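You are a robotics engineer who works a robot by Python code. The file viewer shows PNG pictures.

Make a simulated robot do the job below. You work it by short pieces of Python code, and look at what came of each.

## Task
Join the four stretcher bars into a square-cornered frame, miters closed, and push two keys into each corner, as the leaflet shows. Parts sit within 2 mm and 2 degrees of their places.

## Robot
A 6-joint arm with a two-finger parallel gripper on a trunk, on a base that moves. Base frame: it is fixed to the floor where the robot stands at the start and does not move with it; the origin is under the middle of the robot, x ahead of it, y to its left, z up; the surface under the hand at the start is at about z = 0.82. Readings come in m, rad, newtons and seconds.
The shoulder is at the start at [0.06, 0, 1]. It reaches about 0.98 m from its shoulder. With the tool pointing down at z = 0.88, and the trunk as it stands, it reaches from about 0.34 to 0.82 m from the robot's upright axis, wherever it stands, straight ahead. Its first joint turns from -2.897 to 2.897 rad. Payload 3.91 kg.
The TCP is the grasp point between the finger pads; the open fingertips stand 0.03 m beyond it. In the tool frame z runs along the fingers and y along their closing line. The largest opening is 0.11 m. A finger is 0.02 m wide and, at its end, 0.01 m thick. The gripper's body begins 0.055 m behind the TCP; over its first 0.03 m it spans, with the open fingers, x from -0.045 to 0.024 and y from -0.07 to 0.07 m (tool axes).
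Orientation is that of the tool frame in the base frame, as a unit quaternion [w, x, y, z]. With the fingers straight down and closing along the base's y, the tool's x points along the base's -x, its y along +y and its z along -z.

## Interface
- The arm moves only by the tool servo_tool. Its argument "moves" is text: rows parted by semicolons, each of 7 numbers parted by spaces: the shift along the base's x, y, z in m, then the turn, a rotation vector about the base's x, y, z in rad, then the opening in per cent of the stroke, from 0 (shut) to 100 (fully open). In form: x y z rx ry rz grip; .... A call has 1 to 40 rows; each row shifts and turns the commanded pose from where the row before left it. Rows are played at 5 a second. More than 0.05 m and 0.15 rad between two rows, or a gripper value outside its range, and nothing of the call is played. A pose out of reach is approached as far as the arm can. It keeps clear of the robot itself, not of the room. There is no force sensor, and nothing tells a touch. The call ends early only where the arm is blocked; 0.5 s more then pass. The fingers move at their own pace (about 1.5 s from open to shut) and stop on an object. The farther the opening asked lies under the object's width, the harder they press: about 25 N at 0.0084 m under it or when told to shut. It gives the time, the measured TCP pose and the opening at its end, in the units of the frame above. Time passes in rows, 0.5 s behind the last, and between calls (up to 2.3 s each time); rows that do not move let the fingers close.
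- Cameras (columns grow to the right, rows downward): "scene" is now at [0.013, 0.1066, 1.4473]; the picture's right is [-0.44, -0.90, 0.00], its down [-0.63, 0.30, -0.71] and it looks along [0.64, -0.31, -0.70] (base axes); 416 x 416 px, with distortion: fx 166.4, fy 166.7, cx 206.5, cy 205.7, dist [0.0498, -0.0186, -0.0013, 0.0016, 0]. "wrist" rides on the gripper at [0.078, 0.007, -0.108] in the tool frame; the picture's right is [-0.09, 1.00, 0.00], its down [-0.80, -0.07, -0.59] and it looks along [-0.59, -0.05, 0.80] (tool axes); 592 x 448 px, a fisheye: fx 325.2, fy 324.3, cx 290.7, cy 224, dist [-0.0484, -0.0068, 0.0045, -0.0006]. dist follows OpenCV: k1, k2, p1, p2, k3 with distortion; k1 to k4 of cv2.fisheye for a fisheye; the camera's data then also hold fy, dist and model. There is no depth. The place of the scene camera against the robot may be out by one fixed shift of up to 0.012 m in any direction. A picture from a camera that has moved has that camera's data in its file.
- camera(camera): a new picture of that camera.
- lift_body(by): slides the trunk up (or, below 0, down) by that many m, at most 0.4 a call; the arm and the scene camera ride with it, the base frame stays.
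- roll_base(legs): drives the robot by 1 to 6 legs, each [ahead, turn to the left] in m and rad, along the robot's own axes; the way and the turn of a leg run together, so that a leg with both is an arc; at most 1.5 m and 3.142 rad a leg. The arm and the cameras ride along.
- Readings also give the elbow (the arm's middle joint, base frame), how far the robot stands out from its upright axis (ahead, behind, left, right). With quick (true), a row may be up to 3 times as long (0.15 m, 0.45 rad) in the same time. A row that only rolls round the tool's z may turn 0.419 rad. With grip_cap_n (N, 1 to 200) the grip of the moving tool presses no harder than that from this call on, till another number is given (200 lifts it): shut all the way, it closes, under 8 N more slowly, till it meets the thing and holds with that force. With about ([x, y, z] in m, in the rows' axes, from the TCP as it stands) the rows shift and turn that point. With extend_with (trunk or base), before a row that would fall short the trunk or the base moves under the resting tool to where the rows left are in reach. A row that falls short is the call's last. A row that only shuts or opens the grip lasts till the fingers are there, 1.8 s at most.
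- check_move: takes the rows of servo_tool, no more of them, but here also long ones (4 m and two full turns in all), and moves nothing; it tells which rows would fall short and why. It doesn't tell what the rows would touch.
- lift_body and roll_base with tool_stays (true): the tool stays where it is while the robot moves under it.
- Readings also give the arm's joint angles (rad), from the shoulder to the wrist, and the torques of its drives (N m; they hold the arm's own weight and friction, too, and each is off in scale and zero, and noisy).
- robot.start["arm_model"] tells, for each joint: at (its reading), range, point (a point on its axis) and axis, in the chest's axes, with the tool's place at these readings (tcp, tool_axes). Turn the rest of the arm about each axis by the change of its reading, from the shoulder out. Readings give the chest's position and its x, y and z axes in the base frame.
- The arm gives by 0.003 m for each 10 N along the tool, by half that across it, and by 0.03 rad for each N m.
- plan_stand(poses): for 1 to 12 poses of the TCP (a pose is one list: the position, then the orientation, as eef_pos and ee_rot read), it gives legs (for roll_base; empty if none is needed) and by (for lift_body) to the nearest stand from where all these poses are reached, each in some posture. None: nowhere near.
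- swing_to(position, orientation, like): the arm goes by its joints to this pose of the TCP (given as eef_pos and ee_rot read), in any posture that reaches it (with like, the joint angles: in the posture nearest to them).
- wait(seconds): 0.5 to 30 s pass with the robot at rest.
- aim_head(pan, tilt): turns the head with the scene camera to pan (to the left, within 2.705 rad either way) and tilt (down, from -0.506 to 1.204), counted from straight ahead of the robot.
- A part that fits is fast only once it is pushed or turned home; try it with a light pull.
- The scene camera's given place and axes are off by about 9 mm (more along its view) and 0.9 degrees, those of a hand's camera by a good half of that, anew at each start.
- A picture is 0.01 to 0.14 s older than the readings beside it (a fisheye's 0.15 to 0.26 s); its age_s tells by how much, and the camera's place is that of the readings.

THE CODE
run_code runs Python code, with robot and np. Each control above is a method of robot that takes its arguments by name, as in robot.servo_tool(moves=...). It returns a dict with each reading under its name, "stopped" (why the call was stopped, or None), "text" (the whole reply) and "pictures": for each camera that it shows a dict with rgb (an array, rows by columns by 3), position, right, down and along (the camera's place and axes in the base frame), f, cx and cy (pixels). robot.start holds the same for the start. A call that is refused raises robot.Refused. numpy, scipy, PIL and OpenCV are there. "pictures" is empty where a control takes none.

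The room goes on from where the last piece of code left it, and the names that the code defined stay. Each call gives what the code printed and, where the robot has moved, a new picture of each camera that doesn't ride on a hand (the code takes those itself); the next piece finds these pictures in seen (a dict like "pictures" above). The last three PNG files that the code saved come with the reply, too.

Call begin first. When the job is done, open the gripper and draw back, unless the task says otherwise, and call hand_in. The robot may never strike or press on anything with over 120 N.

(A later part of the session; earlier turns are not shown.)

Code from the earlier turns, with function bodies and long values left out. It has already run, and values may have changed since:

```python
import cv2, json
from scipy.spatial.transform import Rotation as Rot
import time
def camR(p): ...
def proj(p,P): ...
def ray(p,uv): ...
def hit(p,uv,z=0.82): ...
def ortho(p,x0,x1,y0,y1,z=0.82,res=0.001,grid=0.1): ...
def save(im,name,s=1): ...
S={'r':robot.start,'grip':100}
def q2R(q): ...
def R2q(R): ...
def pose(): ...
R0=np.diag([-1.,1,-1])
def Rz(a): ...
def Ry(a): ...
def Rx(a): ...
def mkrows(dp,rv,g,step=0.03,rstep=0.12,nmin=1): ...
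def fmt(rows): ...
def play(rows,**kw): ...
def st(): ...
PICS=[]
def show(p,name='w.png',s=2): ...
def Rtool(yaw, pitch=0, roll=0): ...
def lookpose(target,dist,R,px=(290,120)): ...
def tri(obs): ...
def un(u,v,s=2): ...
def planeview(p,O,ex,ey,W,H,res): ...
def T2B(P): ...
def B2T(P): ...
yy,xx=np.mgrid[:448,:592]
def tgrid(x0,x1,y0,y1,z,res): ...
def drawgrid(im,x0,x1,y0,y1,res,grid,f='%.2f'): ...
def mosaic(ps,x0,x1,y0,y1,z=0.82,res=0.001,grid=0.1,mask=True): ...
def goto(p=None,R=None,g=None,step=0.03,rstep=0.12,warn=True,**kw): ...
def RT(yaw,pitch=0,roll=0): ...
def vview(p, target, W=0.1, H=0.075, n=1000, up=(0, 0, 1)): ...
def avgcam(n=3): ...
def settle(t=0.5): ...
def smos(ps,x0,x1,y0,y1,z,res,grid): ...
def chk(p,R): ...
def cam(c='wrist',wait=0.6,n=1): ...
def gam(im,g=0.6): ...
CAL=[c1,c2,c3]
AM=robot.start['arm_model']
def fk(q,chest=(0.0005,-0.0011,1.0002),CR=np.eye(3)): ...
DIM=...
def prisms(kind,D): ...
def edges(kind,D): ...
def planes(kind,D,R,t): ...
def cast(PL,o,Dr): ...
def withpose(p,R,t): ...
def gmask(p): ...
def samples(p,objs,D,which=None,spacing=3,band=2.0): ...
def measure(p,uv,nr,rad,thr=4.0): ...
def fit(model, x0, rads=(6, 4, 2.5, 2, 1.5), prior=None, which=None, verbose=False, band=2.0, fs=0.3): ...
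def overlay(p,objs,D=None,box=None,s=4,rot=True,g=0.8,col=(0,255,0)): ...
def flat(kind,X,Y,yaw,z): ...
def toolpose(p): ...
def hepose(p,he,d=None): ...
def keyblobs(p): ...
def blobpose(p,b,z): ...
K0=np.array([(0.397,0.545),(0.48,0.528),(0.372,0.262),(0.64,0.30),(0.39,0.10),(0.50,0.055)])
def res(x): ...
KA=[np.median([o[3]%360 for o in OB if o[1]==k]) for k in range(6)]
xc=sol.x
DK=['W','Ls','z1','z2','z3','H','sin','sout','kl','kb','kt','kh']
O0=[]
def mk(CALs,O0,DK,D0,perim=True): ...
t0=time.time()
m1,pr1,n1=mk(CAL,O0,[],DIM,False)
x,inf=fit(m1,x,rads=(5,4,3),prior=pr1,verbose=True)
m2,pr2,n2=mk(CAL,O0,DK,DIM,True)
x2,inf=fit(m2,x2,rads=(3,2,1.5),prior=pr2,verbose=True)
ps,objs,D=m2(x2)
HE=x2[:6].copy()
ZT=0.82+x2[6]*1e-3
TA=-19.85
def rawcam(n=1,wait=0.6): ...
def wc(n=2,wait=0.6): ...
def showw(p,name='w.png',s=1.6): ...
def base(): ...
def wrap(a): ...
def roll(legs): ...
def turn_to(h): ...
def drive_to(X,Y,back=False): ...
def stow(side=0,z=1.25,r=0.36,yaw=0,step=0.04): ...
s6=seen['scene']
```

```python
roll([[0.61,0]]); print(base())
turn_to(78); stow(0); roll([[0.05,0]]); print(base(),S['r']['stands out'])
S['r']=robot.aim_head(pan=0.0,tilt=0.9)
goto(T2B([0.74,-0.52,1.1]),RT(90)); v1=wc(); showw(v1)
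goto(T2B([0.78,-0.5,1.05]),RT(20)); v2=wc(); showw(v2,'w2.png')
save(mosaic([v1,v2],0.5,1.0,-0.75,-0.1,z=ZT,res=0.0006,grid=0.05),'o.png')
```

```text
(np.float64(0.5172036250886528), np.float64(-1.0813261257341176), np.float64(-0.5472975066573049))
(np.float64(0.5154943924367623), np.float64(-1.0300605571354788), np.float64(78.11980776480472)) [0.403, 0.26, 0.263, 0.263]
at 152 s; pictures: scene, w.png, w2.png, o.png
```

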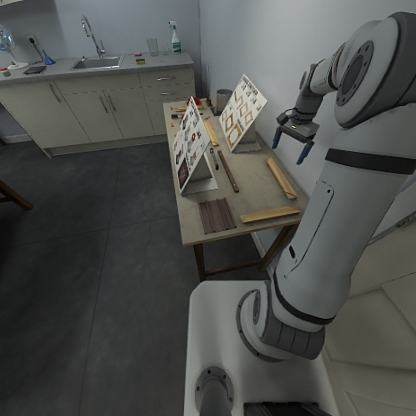

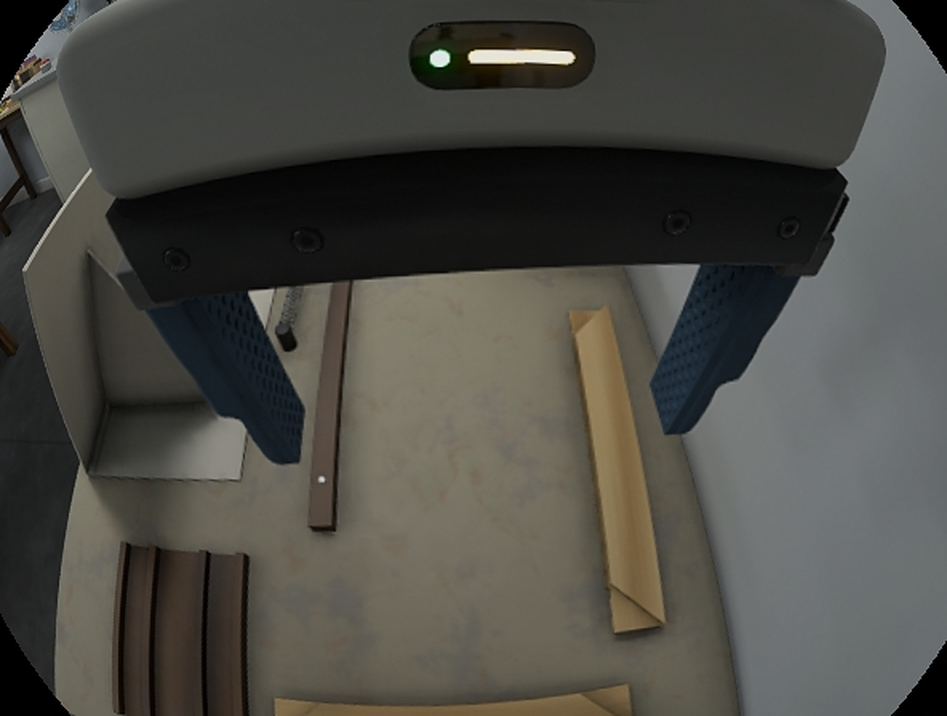

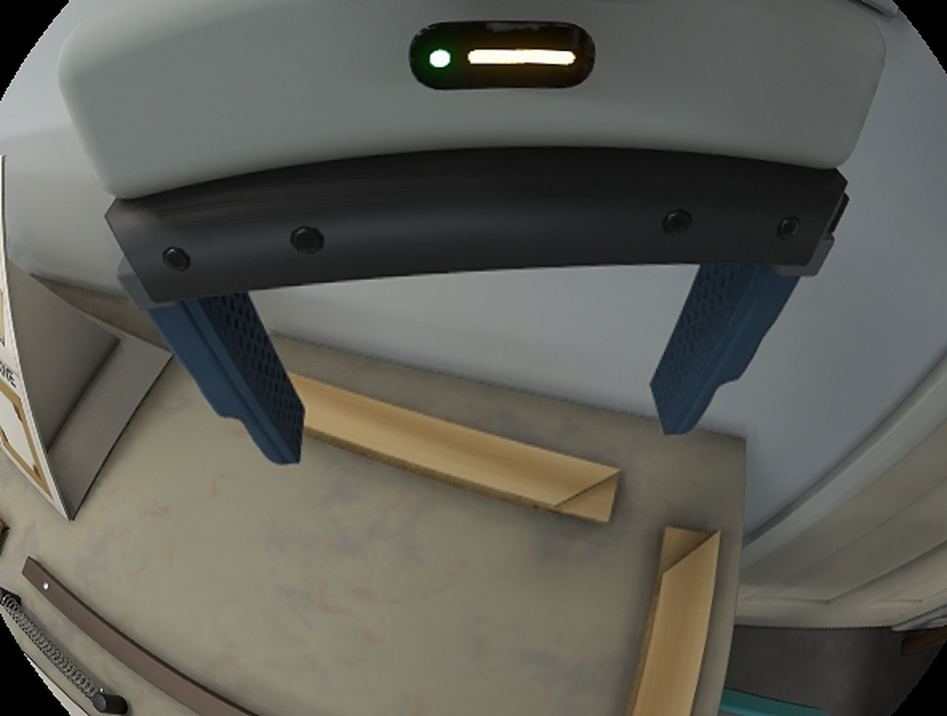

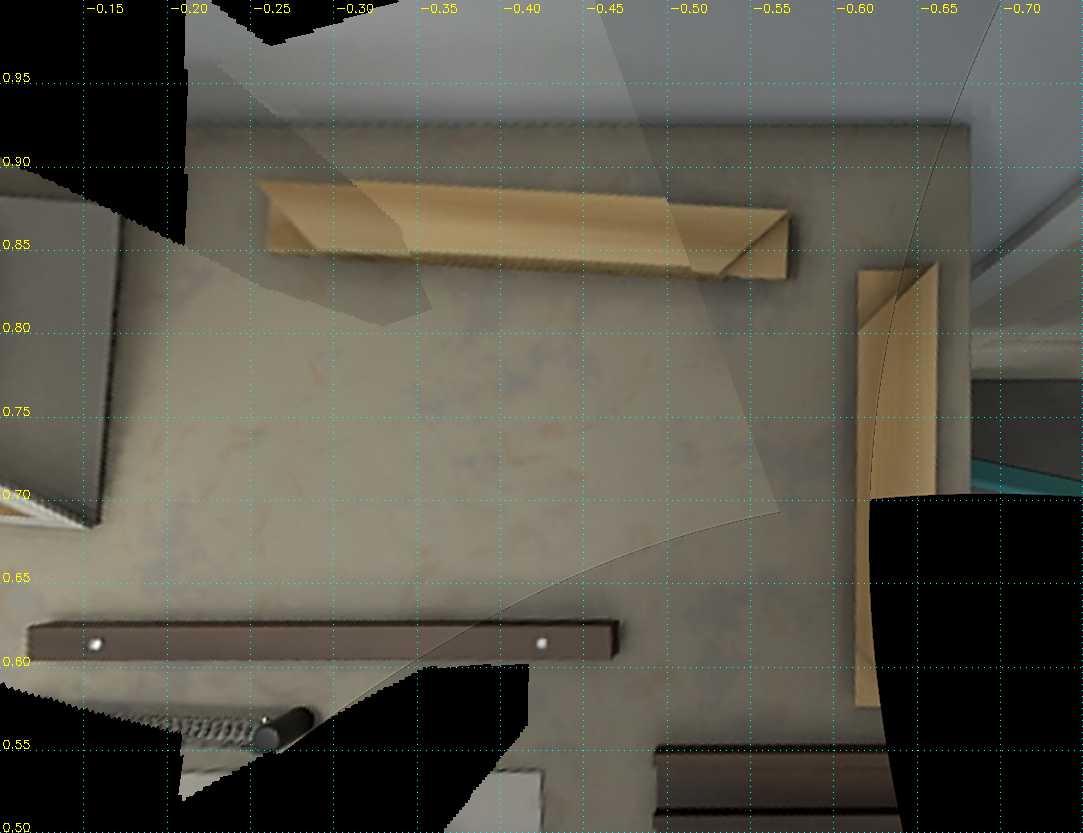

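```python
src2=r'''
def fitflat(ps,init,rads=(8,5,3,2,1.5),dz=True,fixed=(),perim=True,verbose=False):
    # init: list of [kind,X,Y,yaw(,z)] lying flat; solves X,Y,yaw of each, a common height and small per-picture corrections
    n=len(init)
    def model(x):
        objs=[flat(o[0],o[1]+x[3*i]*1e-3,o[2]+x[3*i+1]*1e-3,o[3]+x[3*i+2],ZT+(o[4] if len(o)>4 else 0)) for i,o in enumerate(init)]+list(fixed)
        return [hepose(p,HE,x[3*n+6*i:3*n+6*i+6]) for i,p in enumerate(ps)],objs,DIM
    prior=lambda x: np.r_[x[:3*n]*0.01,(x[3*n:].reshape(-1,6)*np.array([2,2,1,.7,.7,.7])).ravel()]
    x,inf=fit(model,np.zeros(3*n+6*len(ps)),rads=rads,prior=prior,which=range(n),verbose=verbose)
    out=[[o[0],round(o[1]+x[3*i]*1e-3,5),round(o[2]+x[3*i+1]*1e-3,5),round(o[3]+x[3*i+2],3)]+list(o[4:]) for i,o in enumerate(init)]
    out=[[o[0]]+[float(v) for v in o[1:]] for o in out]
    pp,objs,_=model(x); inf['d']=x[3*n:].reshape(-1,6); inf['ps']=pp; inf['objs']=objs
    print('fit',out,'n',inf['n'],'med %.2f inl %.2f'%(inf['med'],inf['inl']),'d',inf['d'].round(1).tolist())
    return out,inf
def tool2px(p,X):
    pt,Rt=p['tp']; return proj(hepose(p,HE),np.asarray(X)@Rt.T+pt)
'''
exec(src2)
(Bb,Db),inf=fitflat([v1,v2],[['long',0.877,-0.417,87.9],['short',0.707,-0.654,0.3]])
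save(overlay(inf['ps'][1],inf['objs']),'o.png')
im=cv2.resize(gam(v2['rgb'][120:300,100:500],0.5),None,fx=3.5,fy=3.5,interpolation=cv2.INTER_CUBIC)
for sy in(-1,1):
    for a,b in [((-.01,.055,.03),(.01,.055,.03)),((.01,.055,.03),(.01,.055,-.03)),((-.01,.055,.03),(-.01,.055,-.03)),((.01,.055,.03),(.01,.065,.03)),((.01,.065,.03),(.01,.065,0))]:
        X=np.linspace(a,b,15)*[1,sy,1]
        for u,v in tool2px(v2,X): cv2.circle(im,(int((u-100+.5)*3.5),int((v-120+.5)*3.5)),1,(255,255,0),-1)
save(im[::-1,::-1],'o2.png')
```

```text
fit [['long', 0.8751, -0.42343, 86.831], ['short', 0.70848, -0.65232, -0.516]] n 509 med 0.08 inl 0.99 d [[-0.0, -0.2, -0.5, -0.7, 0.3, 0.1], [0.0, 0.2, -0.4, 0.4, 0.0, -0.2]]
at 152 s; pictures: o.png, o2.png
```

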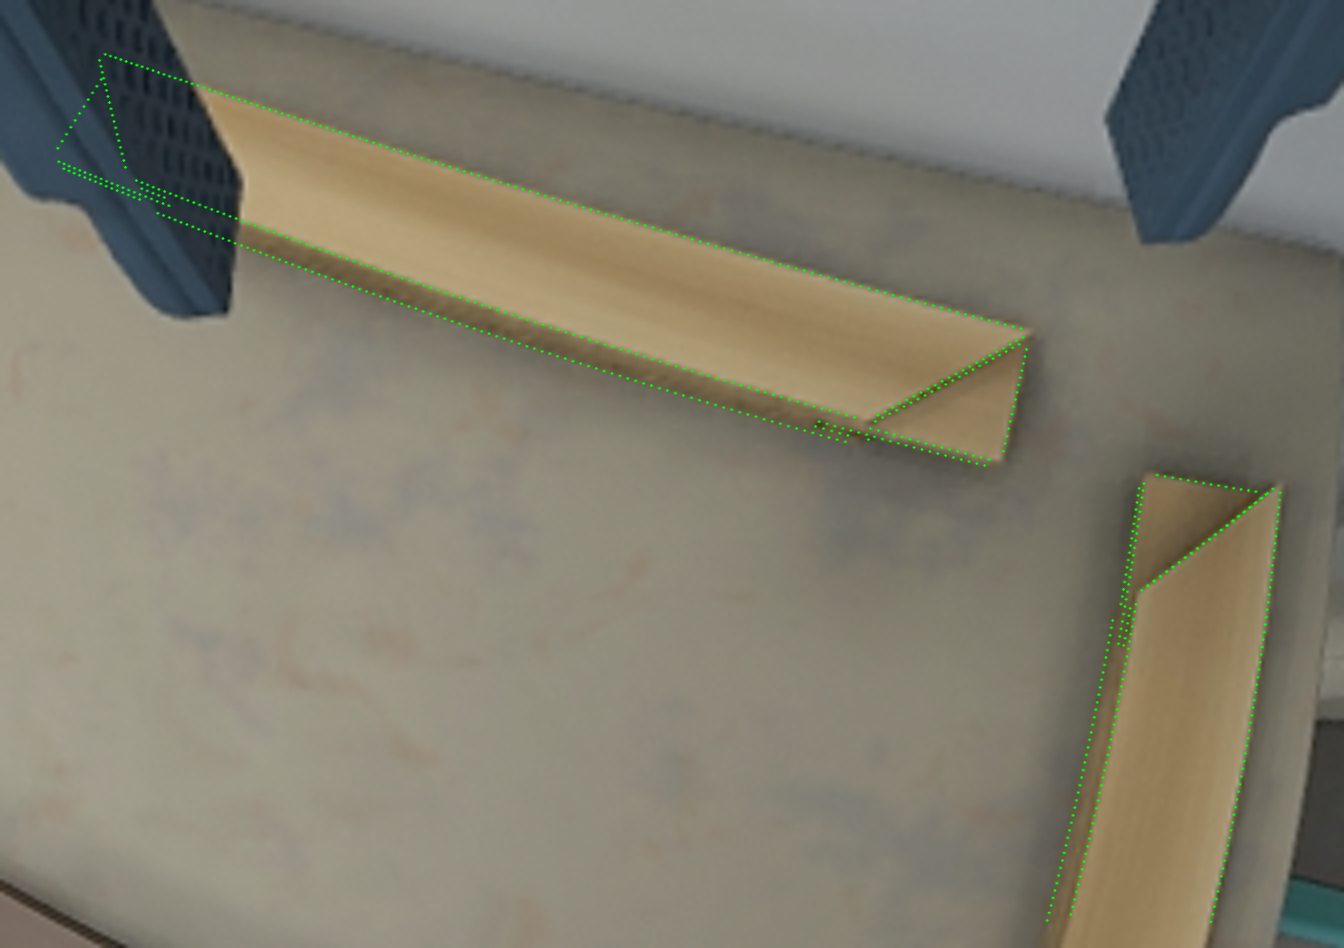

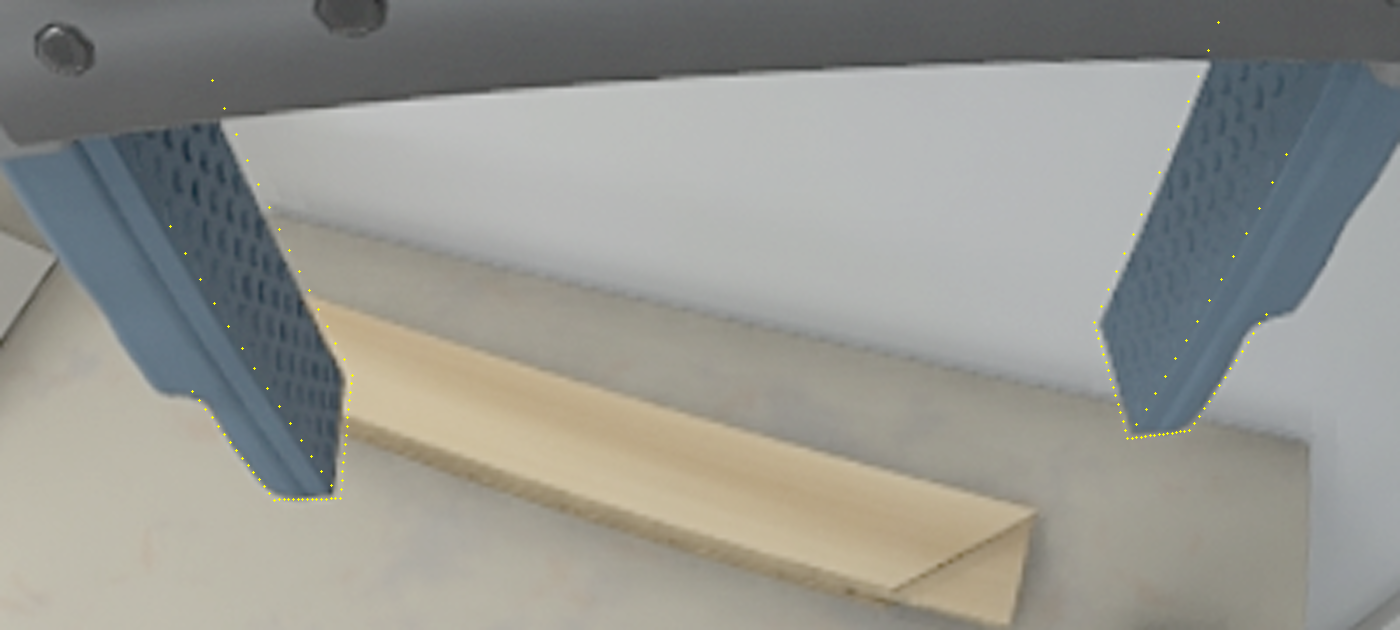

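```python
src3=r'''
BM=np.ones((896,1184),np.uint8)
cv2.fillPoly(BM,[np.array([(0,0),(1184,0),(1184,130),(1115,130),(1070,240),(1050,350),(1005,355),(868,338),(600,346),(322,370),(175,392),(140,350),(125,265),(65,110),(0,130)])],0)
BM=cv2.resize(BM,(592,448),interpolation=cv2.INTER_NEAREST)[::-1,::-1].copy(); BM[np.hypot(xx-290.7,yy-224)>325]=0
def fingermask(p):
    M=BM.copy(); o=p['open']/2
    for sy in(-1,1):
        for (y0,y1,z0,z1) in[(0,.0105,0,.0302),(0,.017,-.06,.002)]:
            X=np.array([(x,sy*(o+y),z) for x in(-.0102,.0102) for y in(y0,y1) for z in np.linspace(z0,z1,4)])
            cv2.fillConvexPoly(M,cv2.convexHull(tool2px(p,X).round().astype(np.int32)),0)
    return M
def wc(n=2,wait=0.6):
    p=hepose(rawcam(n,wait),HE); p['mask']=fingermask(p); PICS.append(p); p['id']=len(PICS)-1; return p
def locate(p,objs,which=None,rads=(4,2.5,1.5),w=0.3):
    # true tool pose from known objects
    model=lambda x:([hepose(p,HE,x)],objs,DIM)
    x,inf=fit(model,np.zeros(6),rads=rads,prior=lambda x:x*np.array([2,2,2,.7,.7,.7])*w,which=which)
    pt,Rt=p['tp']; p['true']=(pt+x[:3]*1e-3,Rot.from_rotvec(x[3:]*1e-3).as_matrix()@Rt); inf['d']=x
    return p['true'],inf
def dT(v): return B2T(v)*1e3
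def eul(R,yaw=None):
    M=Rz(-TA)@R@R0.T; return Rot.from_matrix(M).as_euler('xyz',degrees=True)
def rel(dp,g=None,step=0.01,rv=(0,0,0),**kw):
    return play(mkrows(T2B(dp),T2B(rv),S['grip'] if g is None else g,step),**kw)
'''
exec(src3)
goto(T2B([0.815,-0.585,0.90]),RT(0)); a=wc()
(Bb,Db),inf=fitflat([a],[Bb,Db],rads=(4,2,1.5)); OBJ=inf['objs']
P0=None; cum=np.zeros(3)
for d in [(0,0,0),(0,0,-1),(0,0,-1),(0,0,-1),(0,0,.5),(0,0,.5),(0,0,.5),(0,0,.5),(1,0,0),(1,0,0),(5,0,0),(-1,0,0),(-1,0,0),(-5,0,0),(0,1,0),(0,1,0),(0,-1,0),(0,-1,0),(0,-5,0)]:
    rel(np.array(d)*1e-3); cum+=d; a=wc(); (pt,Rt),inf=locate(a,OBJ)
    if P0 is None: P0=pt; print(inf['sd'],inf['n'])
    print(cum,'true-cmd',(dT(pt-P0)-cum).round(2),'ang',eul(Rt).round(2),'read-true',dT(a['tcp'][0]-pt).round(1),'avg-true',dT(a['tp'][0]-pt).round(1))
```

```text
fit [['long', 0.87564, -0.42253, 86.896], ['short', 0.70903, -0.65107, -0.567]] n 492 med 0.10 inl 0.97 d [[-0.0, -0.0, 0.1, -0.0, 0.1, 0.0]]
[0.1159 0.0912 0.1332 1.0912 1.3162 0.5438] 491
[0. 0. 0.] true-cmd [0. 0. 0.] ang [-0.11  0.    0.18] read-true [ 0.  -0.3  0.6] avg-true [ 0.  -0.1 -0.1]
[ 0.  0. -1.] true-cmd [ 0.05  0.08 -0.31] ang [-0.08  0.02  0.19] read-true [-0.3 -0.5 -0.1] avg-true [-0.5 -0.6 -0.1]
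[ 0.  0. -2.] true-cmd [0.05 0.07 0.76] ang [-0.08  0.02  0.18] read-true [-0.2 -0.5 -0.2] avg-true [-0.5 -0.6 -0.1]
[ 0.  0. -3.] true-cmd [0.1  0.18 0.51] ang [-0.08  0.04  0.18] read-true [-0.7 -0.6  0.6] avg-true [-0.3 -0.1  0.2]
[ 0.   0.  -2.5] true-cmd [0.11 0.17 0.01] ang [-0.08  0.04  0.18] read-true [-0.7 -0.6  0.6] avg-true [-0.3 -0.1  0.2]
[ 0.  0. -2.] true-cmd [0.13 0.32 0.32] ang [-0.09  0.01  0.18] read-true [0.5 0.2 0.3] avg-true [-0.3  0.   0.2]
[ 0.   0.  -1.5] true-cmd [ 0.14  0.31 -0.2 ] ang [-0.09  0.02  0.18] read-true [0.5 0.2 0.3] avg-true [-0.3  0.   0.3]
[ 0.  0. -1.] true-cmd [0.23 0.41 0.09] ang [-0.07  0.07  0.18] read-true [-0.7  0.8  0.5] avg-true [-0.8  0.4  0.4]
[ 1.  0. -1.] true-cmd [ 0.26  0.33 -0.16] ang [-0.09  0.05  0.18] read-true [-0.6  0.2  0.4] avg-true [-0.3 -0.1 -0. ]
[ 2.  0. -1.] true-cmd [0.27 0.23 0.6 ] ang [-0.1   0.06  0.17] read-true [-1.9 -0.6 -1.1] avg-true [-1.1 -0.1 -0.1]
[ 7.  0. -1.] true-cmd [0.39 0.31 0.34] ang [-0.11  0.    0.18] read-true [-1.3 -0.9 -0.6] avg-true [-1.  -0.5 -0.1]
[ 6.  0. -1.] true-cmd [ 0.18 -0.35  0.15] ang [-0.1   0.02  0.18] read-true [-1.1 -0.1 -0.4] avg-true [-1.2 -0.   0. ]
[ 5.  0. -1.] true-cmd [ 0.25 -0.06 -0.12] ang [-0.1   0.    0.18] read-true [-0.8  0.1 -0.7] avg-true [-0.5 -0.2 -1.1]
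[ 0.  0. -1.] true-cmd [ 0.   -0.36 -0.02] ang [-0.08  0.03  0.18] read-true [-0.  -0.2  1.1] avg-true [-0.2 -0.6  0.4]
[ 0.  1. -1.] true-cmd [ 0.31 -0.18  0.46] ang [-0.09  0.02  0.18] read-true [-0.4 -0.2 -0.2] avg-true [-0.6  0.1  0.3]
[ 0.  2. -1.] true-cmd [ 0.56 -0.11  0.18] ang [-0.09  0.02  0.18] read-true [-1.2 -0.5 -0.4] avg-true [-0.5 -0.1 -0.4]
[ 0.  1. -1.] true-cmd [ 0.43  0.01 -0.05] ang [-0.08  0.04  0.18] read-true [ 0.5  0.2 -0.3] avg-true [-0.5 -0.3 -0.3]
[ 0.  0. -1.] true-cmd [ 0.24  0.15 -0.24] ang [-0.08  0.03  0.17] read-true [ 0.4 -1.  -0.6] avg-true [-0.1 -0.6 -0.4]
[ 0. -5. -1.] true-cmd [-0.25  0.25 -0.11] ang [-0.08  0.05  0.17] read-true [-0.3  0.1  0.4] avg-true [-0.3  0.   0.1]
at 175 s; pictures: scene
```

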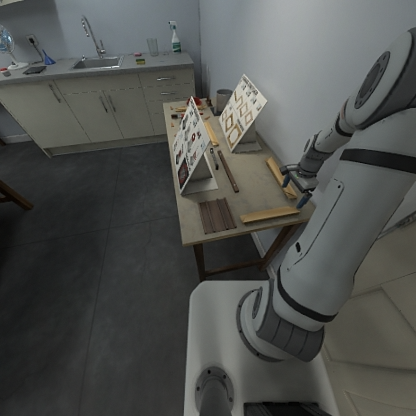

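```python
goto(T2B([0.80,-0.575,ZT+0.035]),RT(-20),g=30,step=0.015); rel([0,0,0]); a=wc(wait=1.0); (pt,Rt),inf=locate(a,OBJ); P0=pt; cum=0
print((pt[2]-ZT)*1e3,inf['n'],inf['sd'])
for i in range(8):
    rel([0,0,-0.0008]); cum-=0.8; a=wc(); (pt,Rt),inf=locate(a,OBJ)
    print(round(cum,1),'tip z',round((pt[2]-ZT-0.03)*1e3,2),'lag',(dT(pt-P0)-[0,0,cum]).round(2),eul(Rt).round(2),a['tau'])
    if dT(pt-P0)[2]-cum>1.3: break
rel([0,0,0.02]); showw(a)
```

```text
SHORT by 0.0165 1.4
clock: 176.2
eef_pos: [0.5549, -0.8176, 0.8698]
ee_rot: [-0.003, 0.343, 0.939, -0.012]
opening: 0.0357
joint angles: [0.38, 0.494, 0.0, 1.963, -0.016, 0.712, 1.344]
joint torques: [-3.39, -4.36, 0.44, -2.83, 0.78, -4.38, 0.12]
elbow: [0.3453, -0.9648, 1.3338]
joints allow a turn about the tool's z of: [1.571, -4.363]
trunk travel left (down, up): [-0.425, 0.185]
robot x, y, heading: [0.1351, -1.14
Traceback (most recent call last):
  File "code30", line 2, in <module>
    goto(T2B([0.80,-0.575,ZT+0.035]),RT(-20),g=30,step=0.015); rel([0,0,0]); a=wc(wait=1.0); (pt,Rt),inf=locate(a,OBJ); P0=pt; cum=0
    ~~~~^^^^^^^^^^^^^^^^^^^^^^^^^^^^^^^^^^^^^^^^^^^^^^^^^^^^^
  File "code11", line 15, in goto
    print('SHORT by',round(e,4),round(a,1)); print(r['text'][:400]); raise RuntimeError('move fell short')
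                                                                     ^^^^^^^^^^^^^^^^^^^^^^^^^^^^^^^^^^^^^
RuntimeError: move fell short
at 176 s; pictures: scene
```

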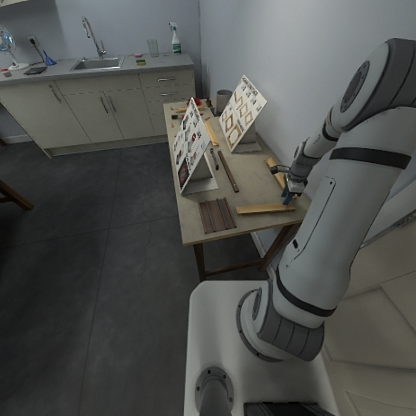

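```python
print(S['r']['text'][400:]); st()
rel([0,0,0.05],step=0.02); a=wc(); st(); showw(a); print(B2T(pose()[0]))
```

```text
39, 1.017]
stands out: [0.565, 0.26, 0.263, 0.263]
chest position: [0.1334, -1.1501, 1.0008]
chest axes: [[0.5295, 0.8483, 0.0033], [-0.8483, 0.5295, -0.0008], [-0.0024, -0.0024, 1.0]]
head pan, tilt: [0.0, 0.899]
t 176.2 p [ 0.5549 -0.8176  0.8698] eul [ -1.41  -0.15 -40.13] open 0.0357 q [0.38, 0.494, 0.0, 1.963, -0.016, 0.712, 1.344] tau [-3.39, -4.36, 0.44, -2.83, 0.78, -4.38, 0.12]
t 178.0 p [ 0.5575 -0.8132  0.904 ] eul [  0.15  -0.07 -39.99] open 0.0336 q [0.384, 0.421, 0.0, 1.953, -0.002, 0.766, 1.328] tau [0.05, -19.81, 0.48, -6.46, -0.05, -0.11, 0.05]
[ 0.8005 -0.5756  0.904 ]
at 178 s; pictures: scene, w.png
```

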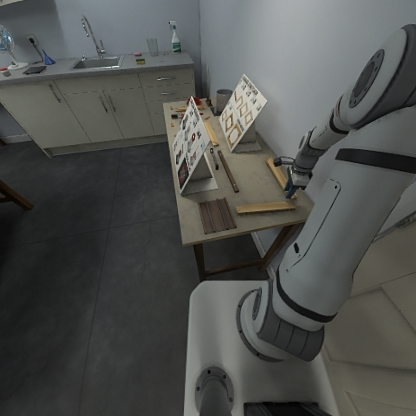

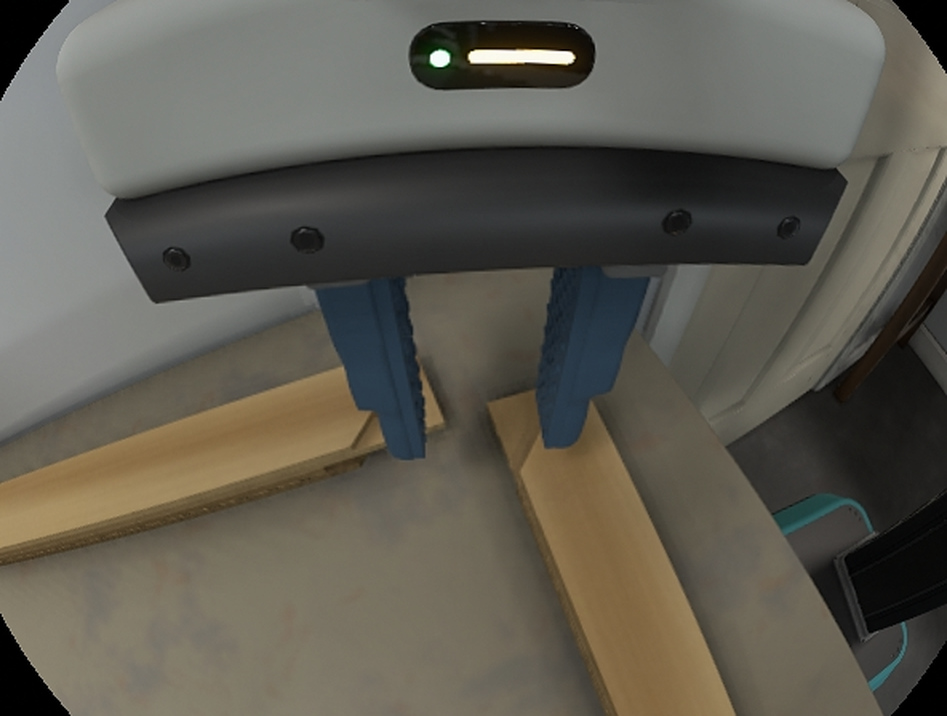

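```python
def grip(mm,cap=None,extra=0):
    g=float(np.clip((mm-0.8)/1.093,0,100)); kw={} if cap is None else dict(grip_cap_n=cap)
    r=play([[0,0,0,0,0,0,g]]*(1+extra),**kw); return r['opening']
goto(T2B([0.79,-0.54,0.95]),RT(-10)); a=wc()
save(mosaic([a],0.6,0.95,-0.7,-0.35,z=ZT+0.02,res=0.0005,grid=0.05,mask=False),'o.png')
```

```text
at 179 s; pictures: scene, o.png
```

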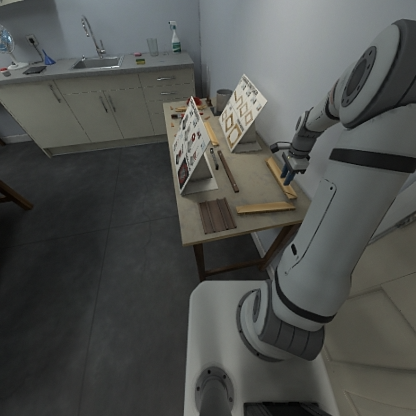

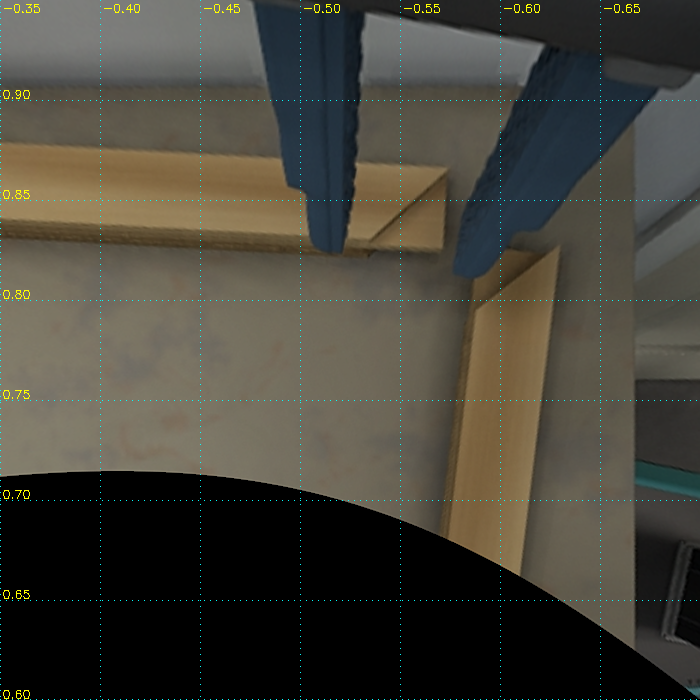

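```python
(Bb,Db),inf=fitflat([a],[Bb,['short',0.701,-0.6145,-6.6]]); OBJ=inf['objs']
grip(22)
goto(T2B([0.795,-0.53,ZT+0.036]),RT(-10),step=0.015); a=wc(wait=1.0); (pt,Rt),inf=locate(a,OBJ); P0=pt; cum=0
print((pt[2]-ZT)*1e3,inf['n'],inf['sd'],inf['d'])
rel([0,0,-0.003]); cum-=3
for i in range(9):
    rel([0,0,-0.0008]); cum-=0.8; a=wc(); (pt,Rt),inf=locate(a,OBJ)
    print(round(cum,1),'tip z',round((pt[2]-ZT-0.03)*1e3,2),'lag',(dT(pt-P0)-[0,0,cum]).round(2),eul(Rt).round(2),a['tau'])
    if dT(pt-P0)[2]-cum>1.5: break
rel([0,0,0.03]);
```

```text
fit [['long', 0.87464, -0.42258, 86.849], ['short', 0.70228, -0.61463, -6.956]] n 521 med 0.06 inl 0.96 d [[-0.0, 0.0, -0.3, -0.6, 0.5, -0.0]]
36.06848278576847 616 [0.0896 0.1157 0.116  0.5455 0.9102 0.5435] [ 0.1329 -0.7372 -0.0895 -0.3956  0.7346 -0.9237]
-3.8 tip z 1.99 lag [ 0.09  0.29 -0.28] [  0.03  -0.04 -10.17] [0.49, -23.15, 0.13, -6.17, -0.03, -0.11, 0.03]
-4.6 tip z 0.66 lag [ 0.14  0.44 -0.81] [  0.02  -0.05 -10.17] [0.16, -23.07, 0.24, -6.4, -0.07, -0.08, 0.05]
-5.4 tip z 0.74 lag [0.12 0.39 0.07] [  0.03  -0.05 -10.16] [0.11, -23.08, 0.27, -6.1, -0.05, -0.06, 0.03]
-6.2 tip z 0.54 lag [-0.12  0.7   0.67] [ -0.2    0.16 -10.13] [0.12, -21.52, 0.16, -5.78, 0.05, -0.21, 0.01]
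-7.0 tip z 0.55 lag [-0.12  0.7   1.48] [ -0.2    0.15 -10.12] [0.08, -21.45, 0.15, -5.77, 0.05, -0.2, 0.0]
-7.8 tip z 0.51 lag [-0.12  0.69  2.25] [ -0.13   0.11 -10.12] [0.02, -20.45, 0.14, -5.23, 0.03, -0.27, 0.04]
at 190 s; pictures: scene
```

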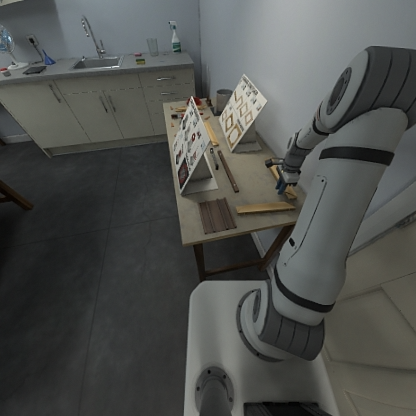

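```python
TIP=0.03055
src4=r'''
def jac(r=None):
    r=r or S['r']; q=r['joint angles']; C=np.array(r['chest axes']).T; c0=np.array(r['chest position'])
    R=np.eye(3); t=np.zeros(3); J=[]; tcp=np.array(r['eef_pos'])
    for i in range(7):
        ax=np.array(AM['axis'][i],float)
        if np.linalg.norm(ax)<0.5: continue
        ax/=np.linalg.norm(ax); c=np.array(AM['point'][i]); a=C@R@ax; o=C@(R@c+t)+c0
        J.append(np.r_[np.cross(a,tcp+pose()[1][:,2]*0.025-o),a])
        Rr=Rot.from_rotvec(ax*(q[i]-AM['at'][i])).as_matrix(); t=t+R@(c-Rr@c); R=R@Rr
    return np.array(J)
def tau(n=3):
    return np.mean([settle(0.5)['joint torques'] for i in range(n)],0)[[0,1,3,4,5,6]]
def force(t0,t1=None):
    # force that the fingertips exert on the room, table axes, from the change of torques
    t1=tau() if t1 is None else t1; w=1/np.array([.2,.35,.25,.04,.05,.04]); J=jac()[:,:3]
    return B2T(np.linalg.lstsq(J*w[:,None],(t1-t0)*w,rcond=None)[0])
def tipgoto(X,Y,h,R,**kw):
    # the lowest corner of the fingertips at h above the table, their middle at X,Y
    low=abs(R[2,0])*0.01+abs(R[2,1])*(S['r']['opening']/2+0.01)
    return goto(T2B([X,Y,ZT+h+low])-R[:,2]*TIP,R,**kw)
'''
exec(src4)
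grip(110)
R=RT(0,15)
tipgoto(0.805,-0.425,0.06,R); tipgoto(0.805,-0.425,0.003,R,step=0.012); t0=tau(); st()
rel([0.06,0,0],step=0.005); t0=tau(); a=wc(); showw(a); print(B2T(pose()[0]+pose()[1][:,2]*TIP))
```

```text
t 196.2 p [ 0.6037 -0.6697  0.8535] eul [ -0.01 -15.29 -19.87] open 0.1096 q [0.157, 0.721, 0.0, 1.599, -0.361, 0.759, 1.457] tau [0.13, -26.69, 0.57, -7.12, -0.26, -0.14, 0.01]
[ 0.8644 -0.4238  0.8243]
at 201 s; pictures: scene, w.png
```

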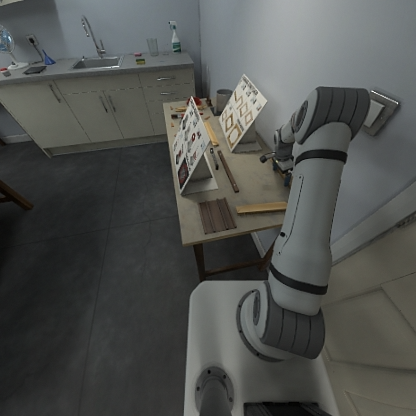

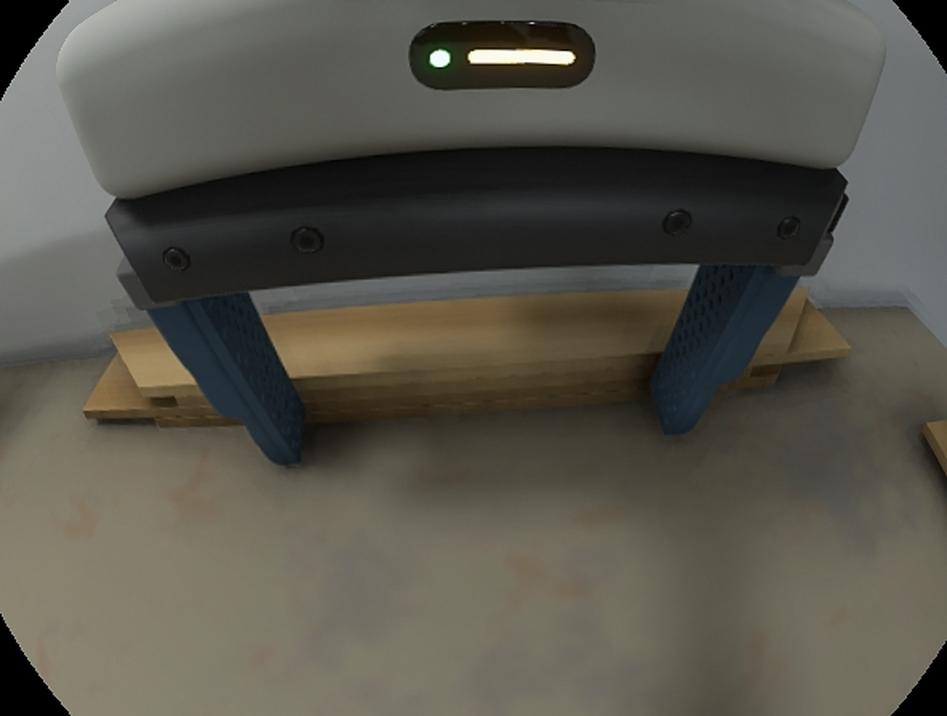

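```python
for i in range(12):
    rel([0.002,0,0]); F=force(t0,tau(2)); tp=B2T(pose()[0]+pose()[1][:,2]*TIP); print(round(tp[0]+0.0477,4),F.round(1))
    if F[0]>4: break
rel([-0.02,0,0.0]); rel([-0.03,0,0.05],step=0.02); a=wc(); showw(a)
(Bb,),inf=fitflat([a],[['long',tp[0]+0.047,-0.423,90]])
```

```text
0.9146 [-0.1 -0.1  0.3]
0.9163 [0.1 0.1 0.2]
0.9186 [0.  0.1 0.2]
0.9205 [ 0.  -0.   0.7]
0.9222 [0. 0. 0.]
0.9234 [ 0.3 -0.2  0.4]
0.926 [ 0.2 -0.1  0.3]
0.9283 [ 2.8 -0.1  0. ]
0.9283 [ 9.3 -0.5 -0.4]
fit [['long', 0.92783, -0.42039, 90.14]] n 262 med 0.12 inl 1.00 d [[-0.0, -0.0, -0.4, 0.1, 0.2, -0.0]]
at 217 s; pictures: scene, w.png
```

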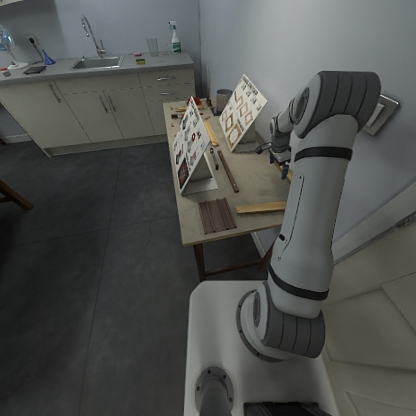

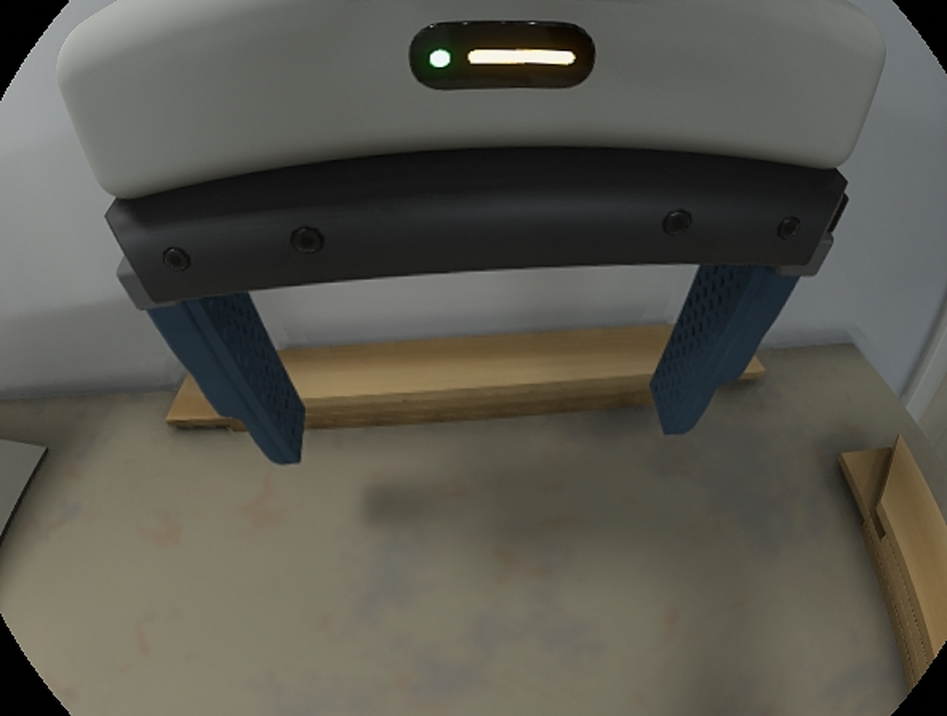

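```python
def guarded(d,n,lim,t0=None,verbose=True,nt=2):
    d=np.array(d,float); u=d/np.linalg.norm(d); t0=tau() if t0 is None else t0; out=[]
    for i in range(n):
        rel(d); F=force(t0,tau(nt)); out.append(F)
        if F@u>lim or np.linalg.norm(F)>lim*1.5+3: break
    if verbose: print('steps',i+1,'F',[f.round(1).tolist() for f in out])
    return F,t0
grip(60); R=RT(0,25)
tipgoto(0.86,-0.42,0.06,R); tipgoto(0.9045,-0.42,0.024,R,step=0.012)
F,t0=guarded([0,0,-0.001],8,3.0)
rel([0,-0.075,0],step=0.005); print(force(t0).round(1))
rel([-0.005,0,0.02]); 
goto(T2B([0.80,-0.56,0.97]),RT(0)); grip(110); a=wc(); showw(a)
(Bb,Db),inf=fitflat([a],[['long',0.9278,-0.495,90.1],Db])
```

```text
steps 7 F [[0.1, -0.1, -0.2], [0.0, -0.0, 0.2], [0.2, -0.1, -0.0], [0.1, -0.0, -0.3], [0.0, 0.1, -0.9], [-0.3, 0.4, -2.9], [-0.4, 0.6, -4.9]]
[ 2.5 -1.6 -9.7]
fit [['long', 0.92652, -0.48545, 90.167], ['short', 0.70172, -0.61367, -6.839]] n 401 med 0.13 inl 0.95 d [[-0.0, -0.0, -0.7, -0.1, 0.4, -0.0]]
at 241 s; pictures: scene, w.png
```

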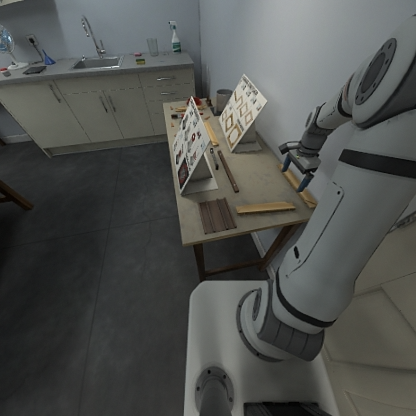

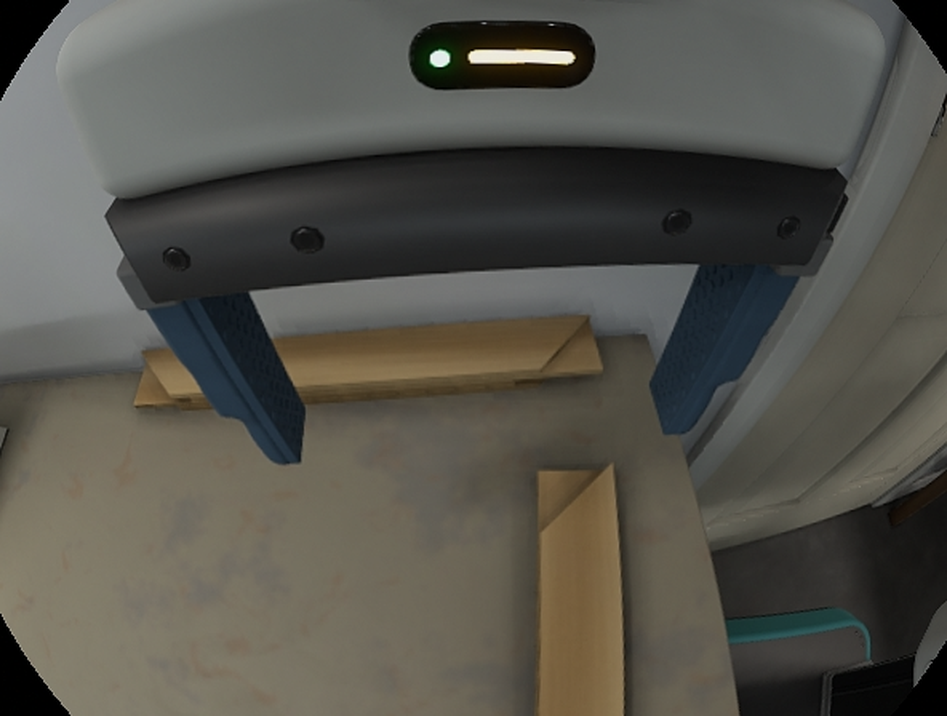

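```python
def o2t(o,x,y):
    a=np.radians(o[3]); return np.array([o[1]+x*np.cos(a)-y*np.sin(a),o[2]+x*np.sin(a)+y*np.cos(a)])
def place(B,which):
    Ll,Ls=DIM['Ll'],DIM['Ls']
    k,x,y,a={'D':('short',-Ll/2,Ls/2,-90),'C':('short',Ll/2,Ls/2,90),'A':('long',0,Ls,180)}[which]
    return [k,*o2t(B,x,y).tolist(),wrap(B[3]+a)]
def shifted(o,dx,dy,da=0): return [o[0],o[1]+dx,o[2]+dy,o[3]+da]+list(o[4:])
def carry(cur,tgt,dz=0,step=0.005,tcp=None,rstep=0.04):
    p=B2T(pose()[0] if tcp is None else tcp)[:2]; a=wrap(tgt[3]-cur[3]); q=Rz(a)[:2,:2]@(p-np.array(cur[1:3]))+np.array(tgt[1:3])
    return play(mkrows(T2B([*(q-p),dz]),[0,0,np.radians(a)],S['grip'],step,rstep))
def err(o,t):
    d=Rz(-t[3])[:2,:2]@(np.array(o[1:3])-np.array(t[1:3]))*1e3; return np.r_[d,wrap(o[3]-t[3])].round(2)
grip(62); g=o2t(Db,0.055,0.019); R=RT(Db[3])
tipgoto(*g,0.05,R); a=wc(); (Db,),inf=fitflat([a],[Db],rads=(4,2,1.5)); g=o2t(Db,0.055,0.019)
tipgoto(*g,0.005,RT(Db[3]),step=0.01); t0=tau()
print(grip(0,extra=2)); print(force(t0).round(1))
a=wc(); (Db,),inf=fitflat([a],[Db],rads=(4,2,1.5))
tg=shifted(place(Bb,'D'),-0.043,0); carry(Db,tg); print(force(t0).round(1))
a=wc(); showw(a); (Db,Bb),inf=fitflat([a],[tg,Bb],rads=(4,2,1.5)); print(err(Db,place(Bb,'D')))
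```

```text
fit [['short', 0.70171, -0.61445, -6.911]] n 218 med 0.12 inl 1.00 d [[0.0, 0.0, 0.5, -0.0, -0.1, -0.0]]
0.0375
[-0.2  0.4 -1.2]
fit [['short', 0.70245, -0.61527, -7.115]] n 151 med 0.09 inl 1.00 d [[-0.0, 0.0, -0.8, -0.0, -0.0, -0.0]]
[-0.4  0.1  1. ]
fit [['short', 0.75653, -0.63649, 0.07], ['long', 0.92672, -0.48685, 90.105]] n 277 med 0.09 inl 1.00 d [[0.0, -0.0, -0.5, 0.0, 0.1, 0.0]]
[-43.8    2.77  -0.04]
at 255 s; pictures: scene, w.png
```

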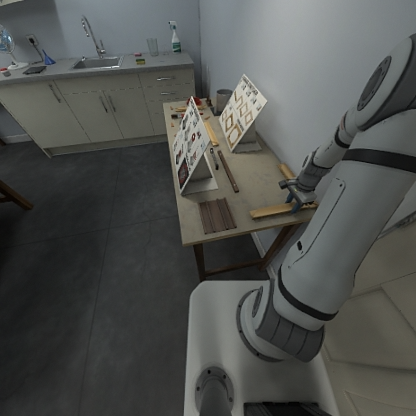

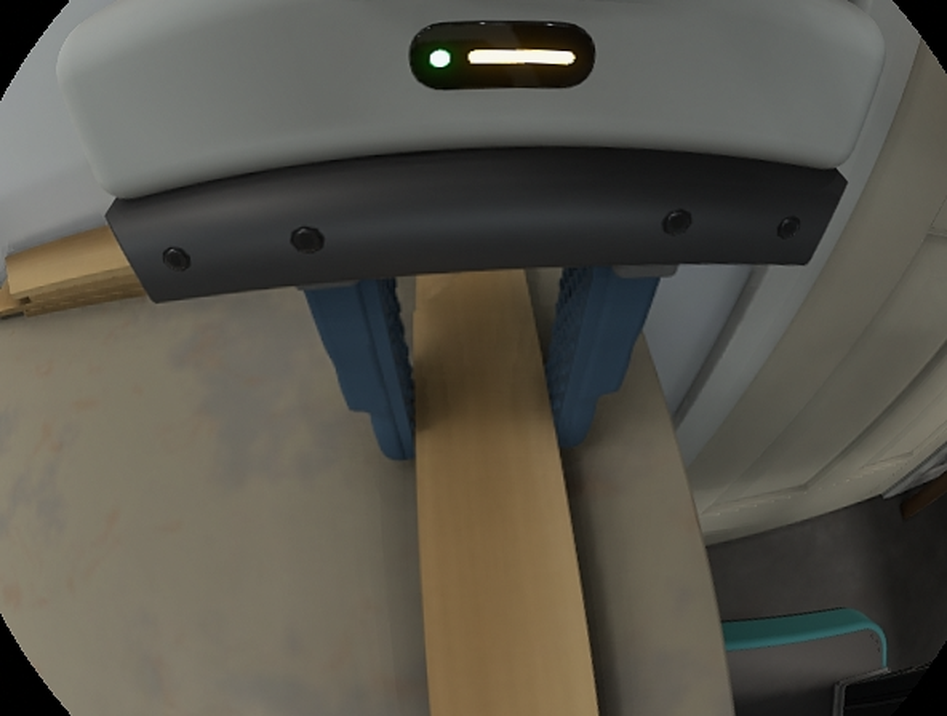

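```python
rel([0,-0.002,-0.0008]); print(force(t0).round(1))
F,_=guarded([0.003,0,0],11,4.0,t0)
a=wc(); showw(a)
```

```text
[ 0.1 -0.2 -2.6]
steps 11 F [[0.0, 0.1, -3.0], [0.6, -0.1, -2.8], [0.9, 0.5, -2.9], [1.8, -0.2, -2.8], [1.6, 0.0, -2.6], [0.7, 0.3, -2.3], [1.3, 0.6, -2.4], [0.8, 0.3, -1.0], [0.8, 0.9, -1.4], [0.9, 0.8, -1.3], [1.7, 0.4, -1.8]]
at 275 s; pictures: scene, w.png
```

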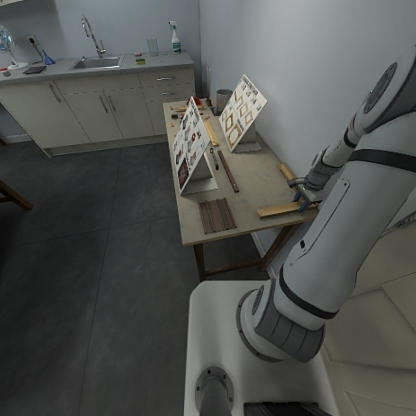

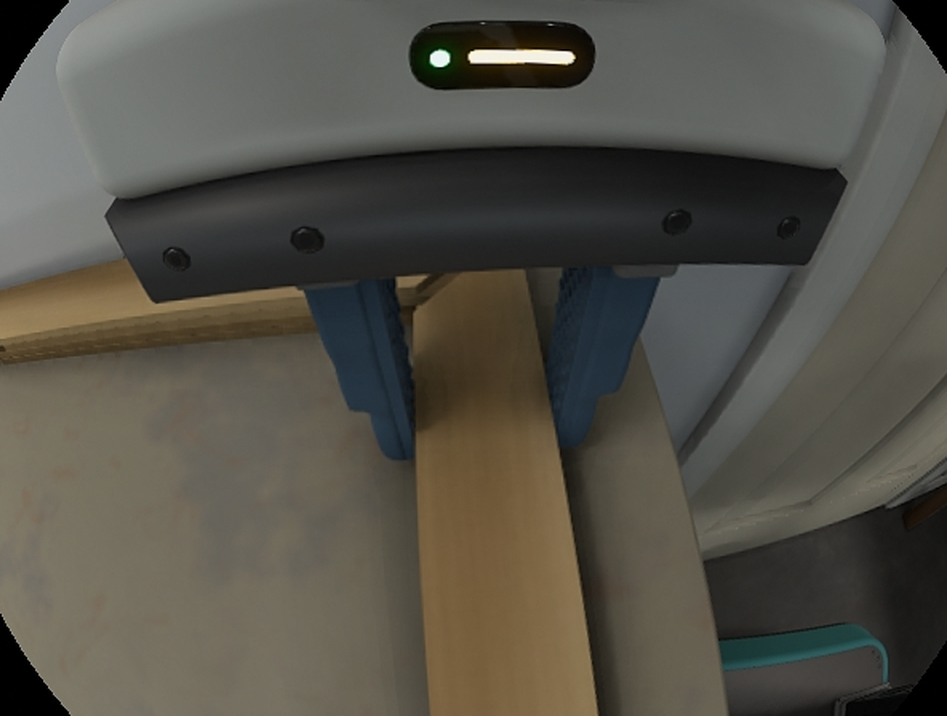

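```python
(D2,B2),inf=fitflat([a],[shifted(Db,0.033,-0.002),Bb],rads=(4,2,1.5)); print(err(D2,place(B2,'D')),inf['sd'][:6].round(2))
save(overlay(inf['ps'][0],inf['objs'],box=(230,400,200,300),s=7),'o.png')
```

```text
fit [['short', 0.78909, -0.63753, -0.042], ['long', 0.92703, -0.48607, 90.099]] n 316 med 0.08 inl 1.00 d [[-0.0, -0.0, -0.2, 0.0, 0.3, 0.0]]
[-11.54   0.88  -0.14] [0.37 0.25 0.05 0.31 0.65 0.09]
at 275 s; pictures: o.png
```

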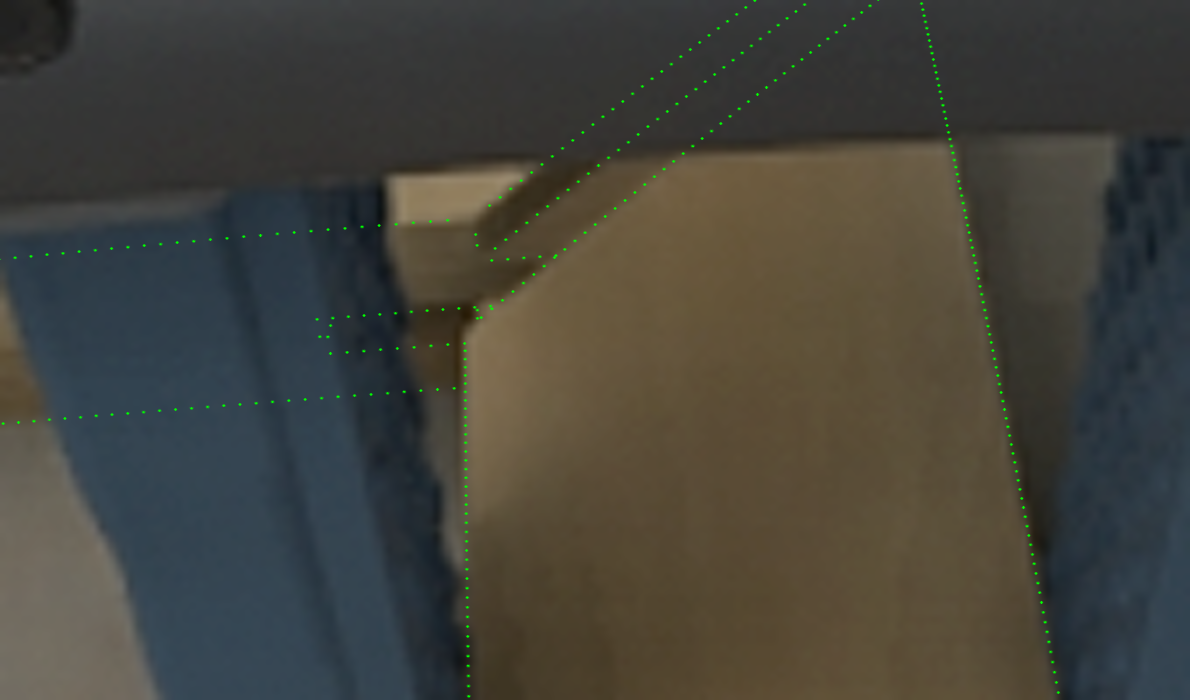

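```python
rel([0.004,-0.0008,0],rv=(0,0,np.radians(0.14)))
F,_=guarded([0.001,0,0],14,10.0,t0)
a=wc(); (D2,B2),inf=fitflat([a],[place(B2,'D'),B2],rads=(4,2,1.5)); print(err(D2,place(B2,'D')),inf['sd'][:6].round(2))
save(gam(a['rgb'][190:300,230:400][::-1,::-1]),'o.png',6)
```

```text
steps 11 F [[1.6, -0.1, -1.6], [1.3, 0.8, -1.5], [0.9, 0.2, -0.9], [1.3, 0.2, -1.3], [2.0, 0.1, -1.9], [2.2, -0.0, -1.5], [1.8, 0.3, -1.6], [1.8, -0.3, -0.9], [5.3, -0.8, -1.7], [7.7, 0.1, -1.6], [10.5, -0.6, -2.1]]
fit [['short', 0.80029, -0.63986, -0.095], ['long', 0.92698, -0.48638, 90.138]] n 350 med 0.09 inl 1.00 d [[0.0, 0.0, -0.3, -0.1, 0.5, -0.0]]
[-0.4  -1.07 -0.23] [0.63 0.25 0.05 0.3  0.42 0.07]
at 292 s; pictures: scene, o.png
```

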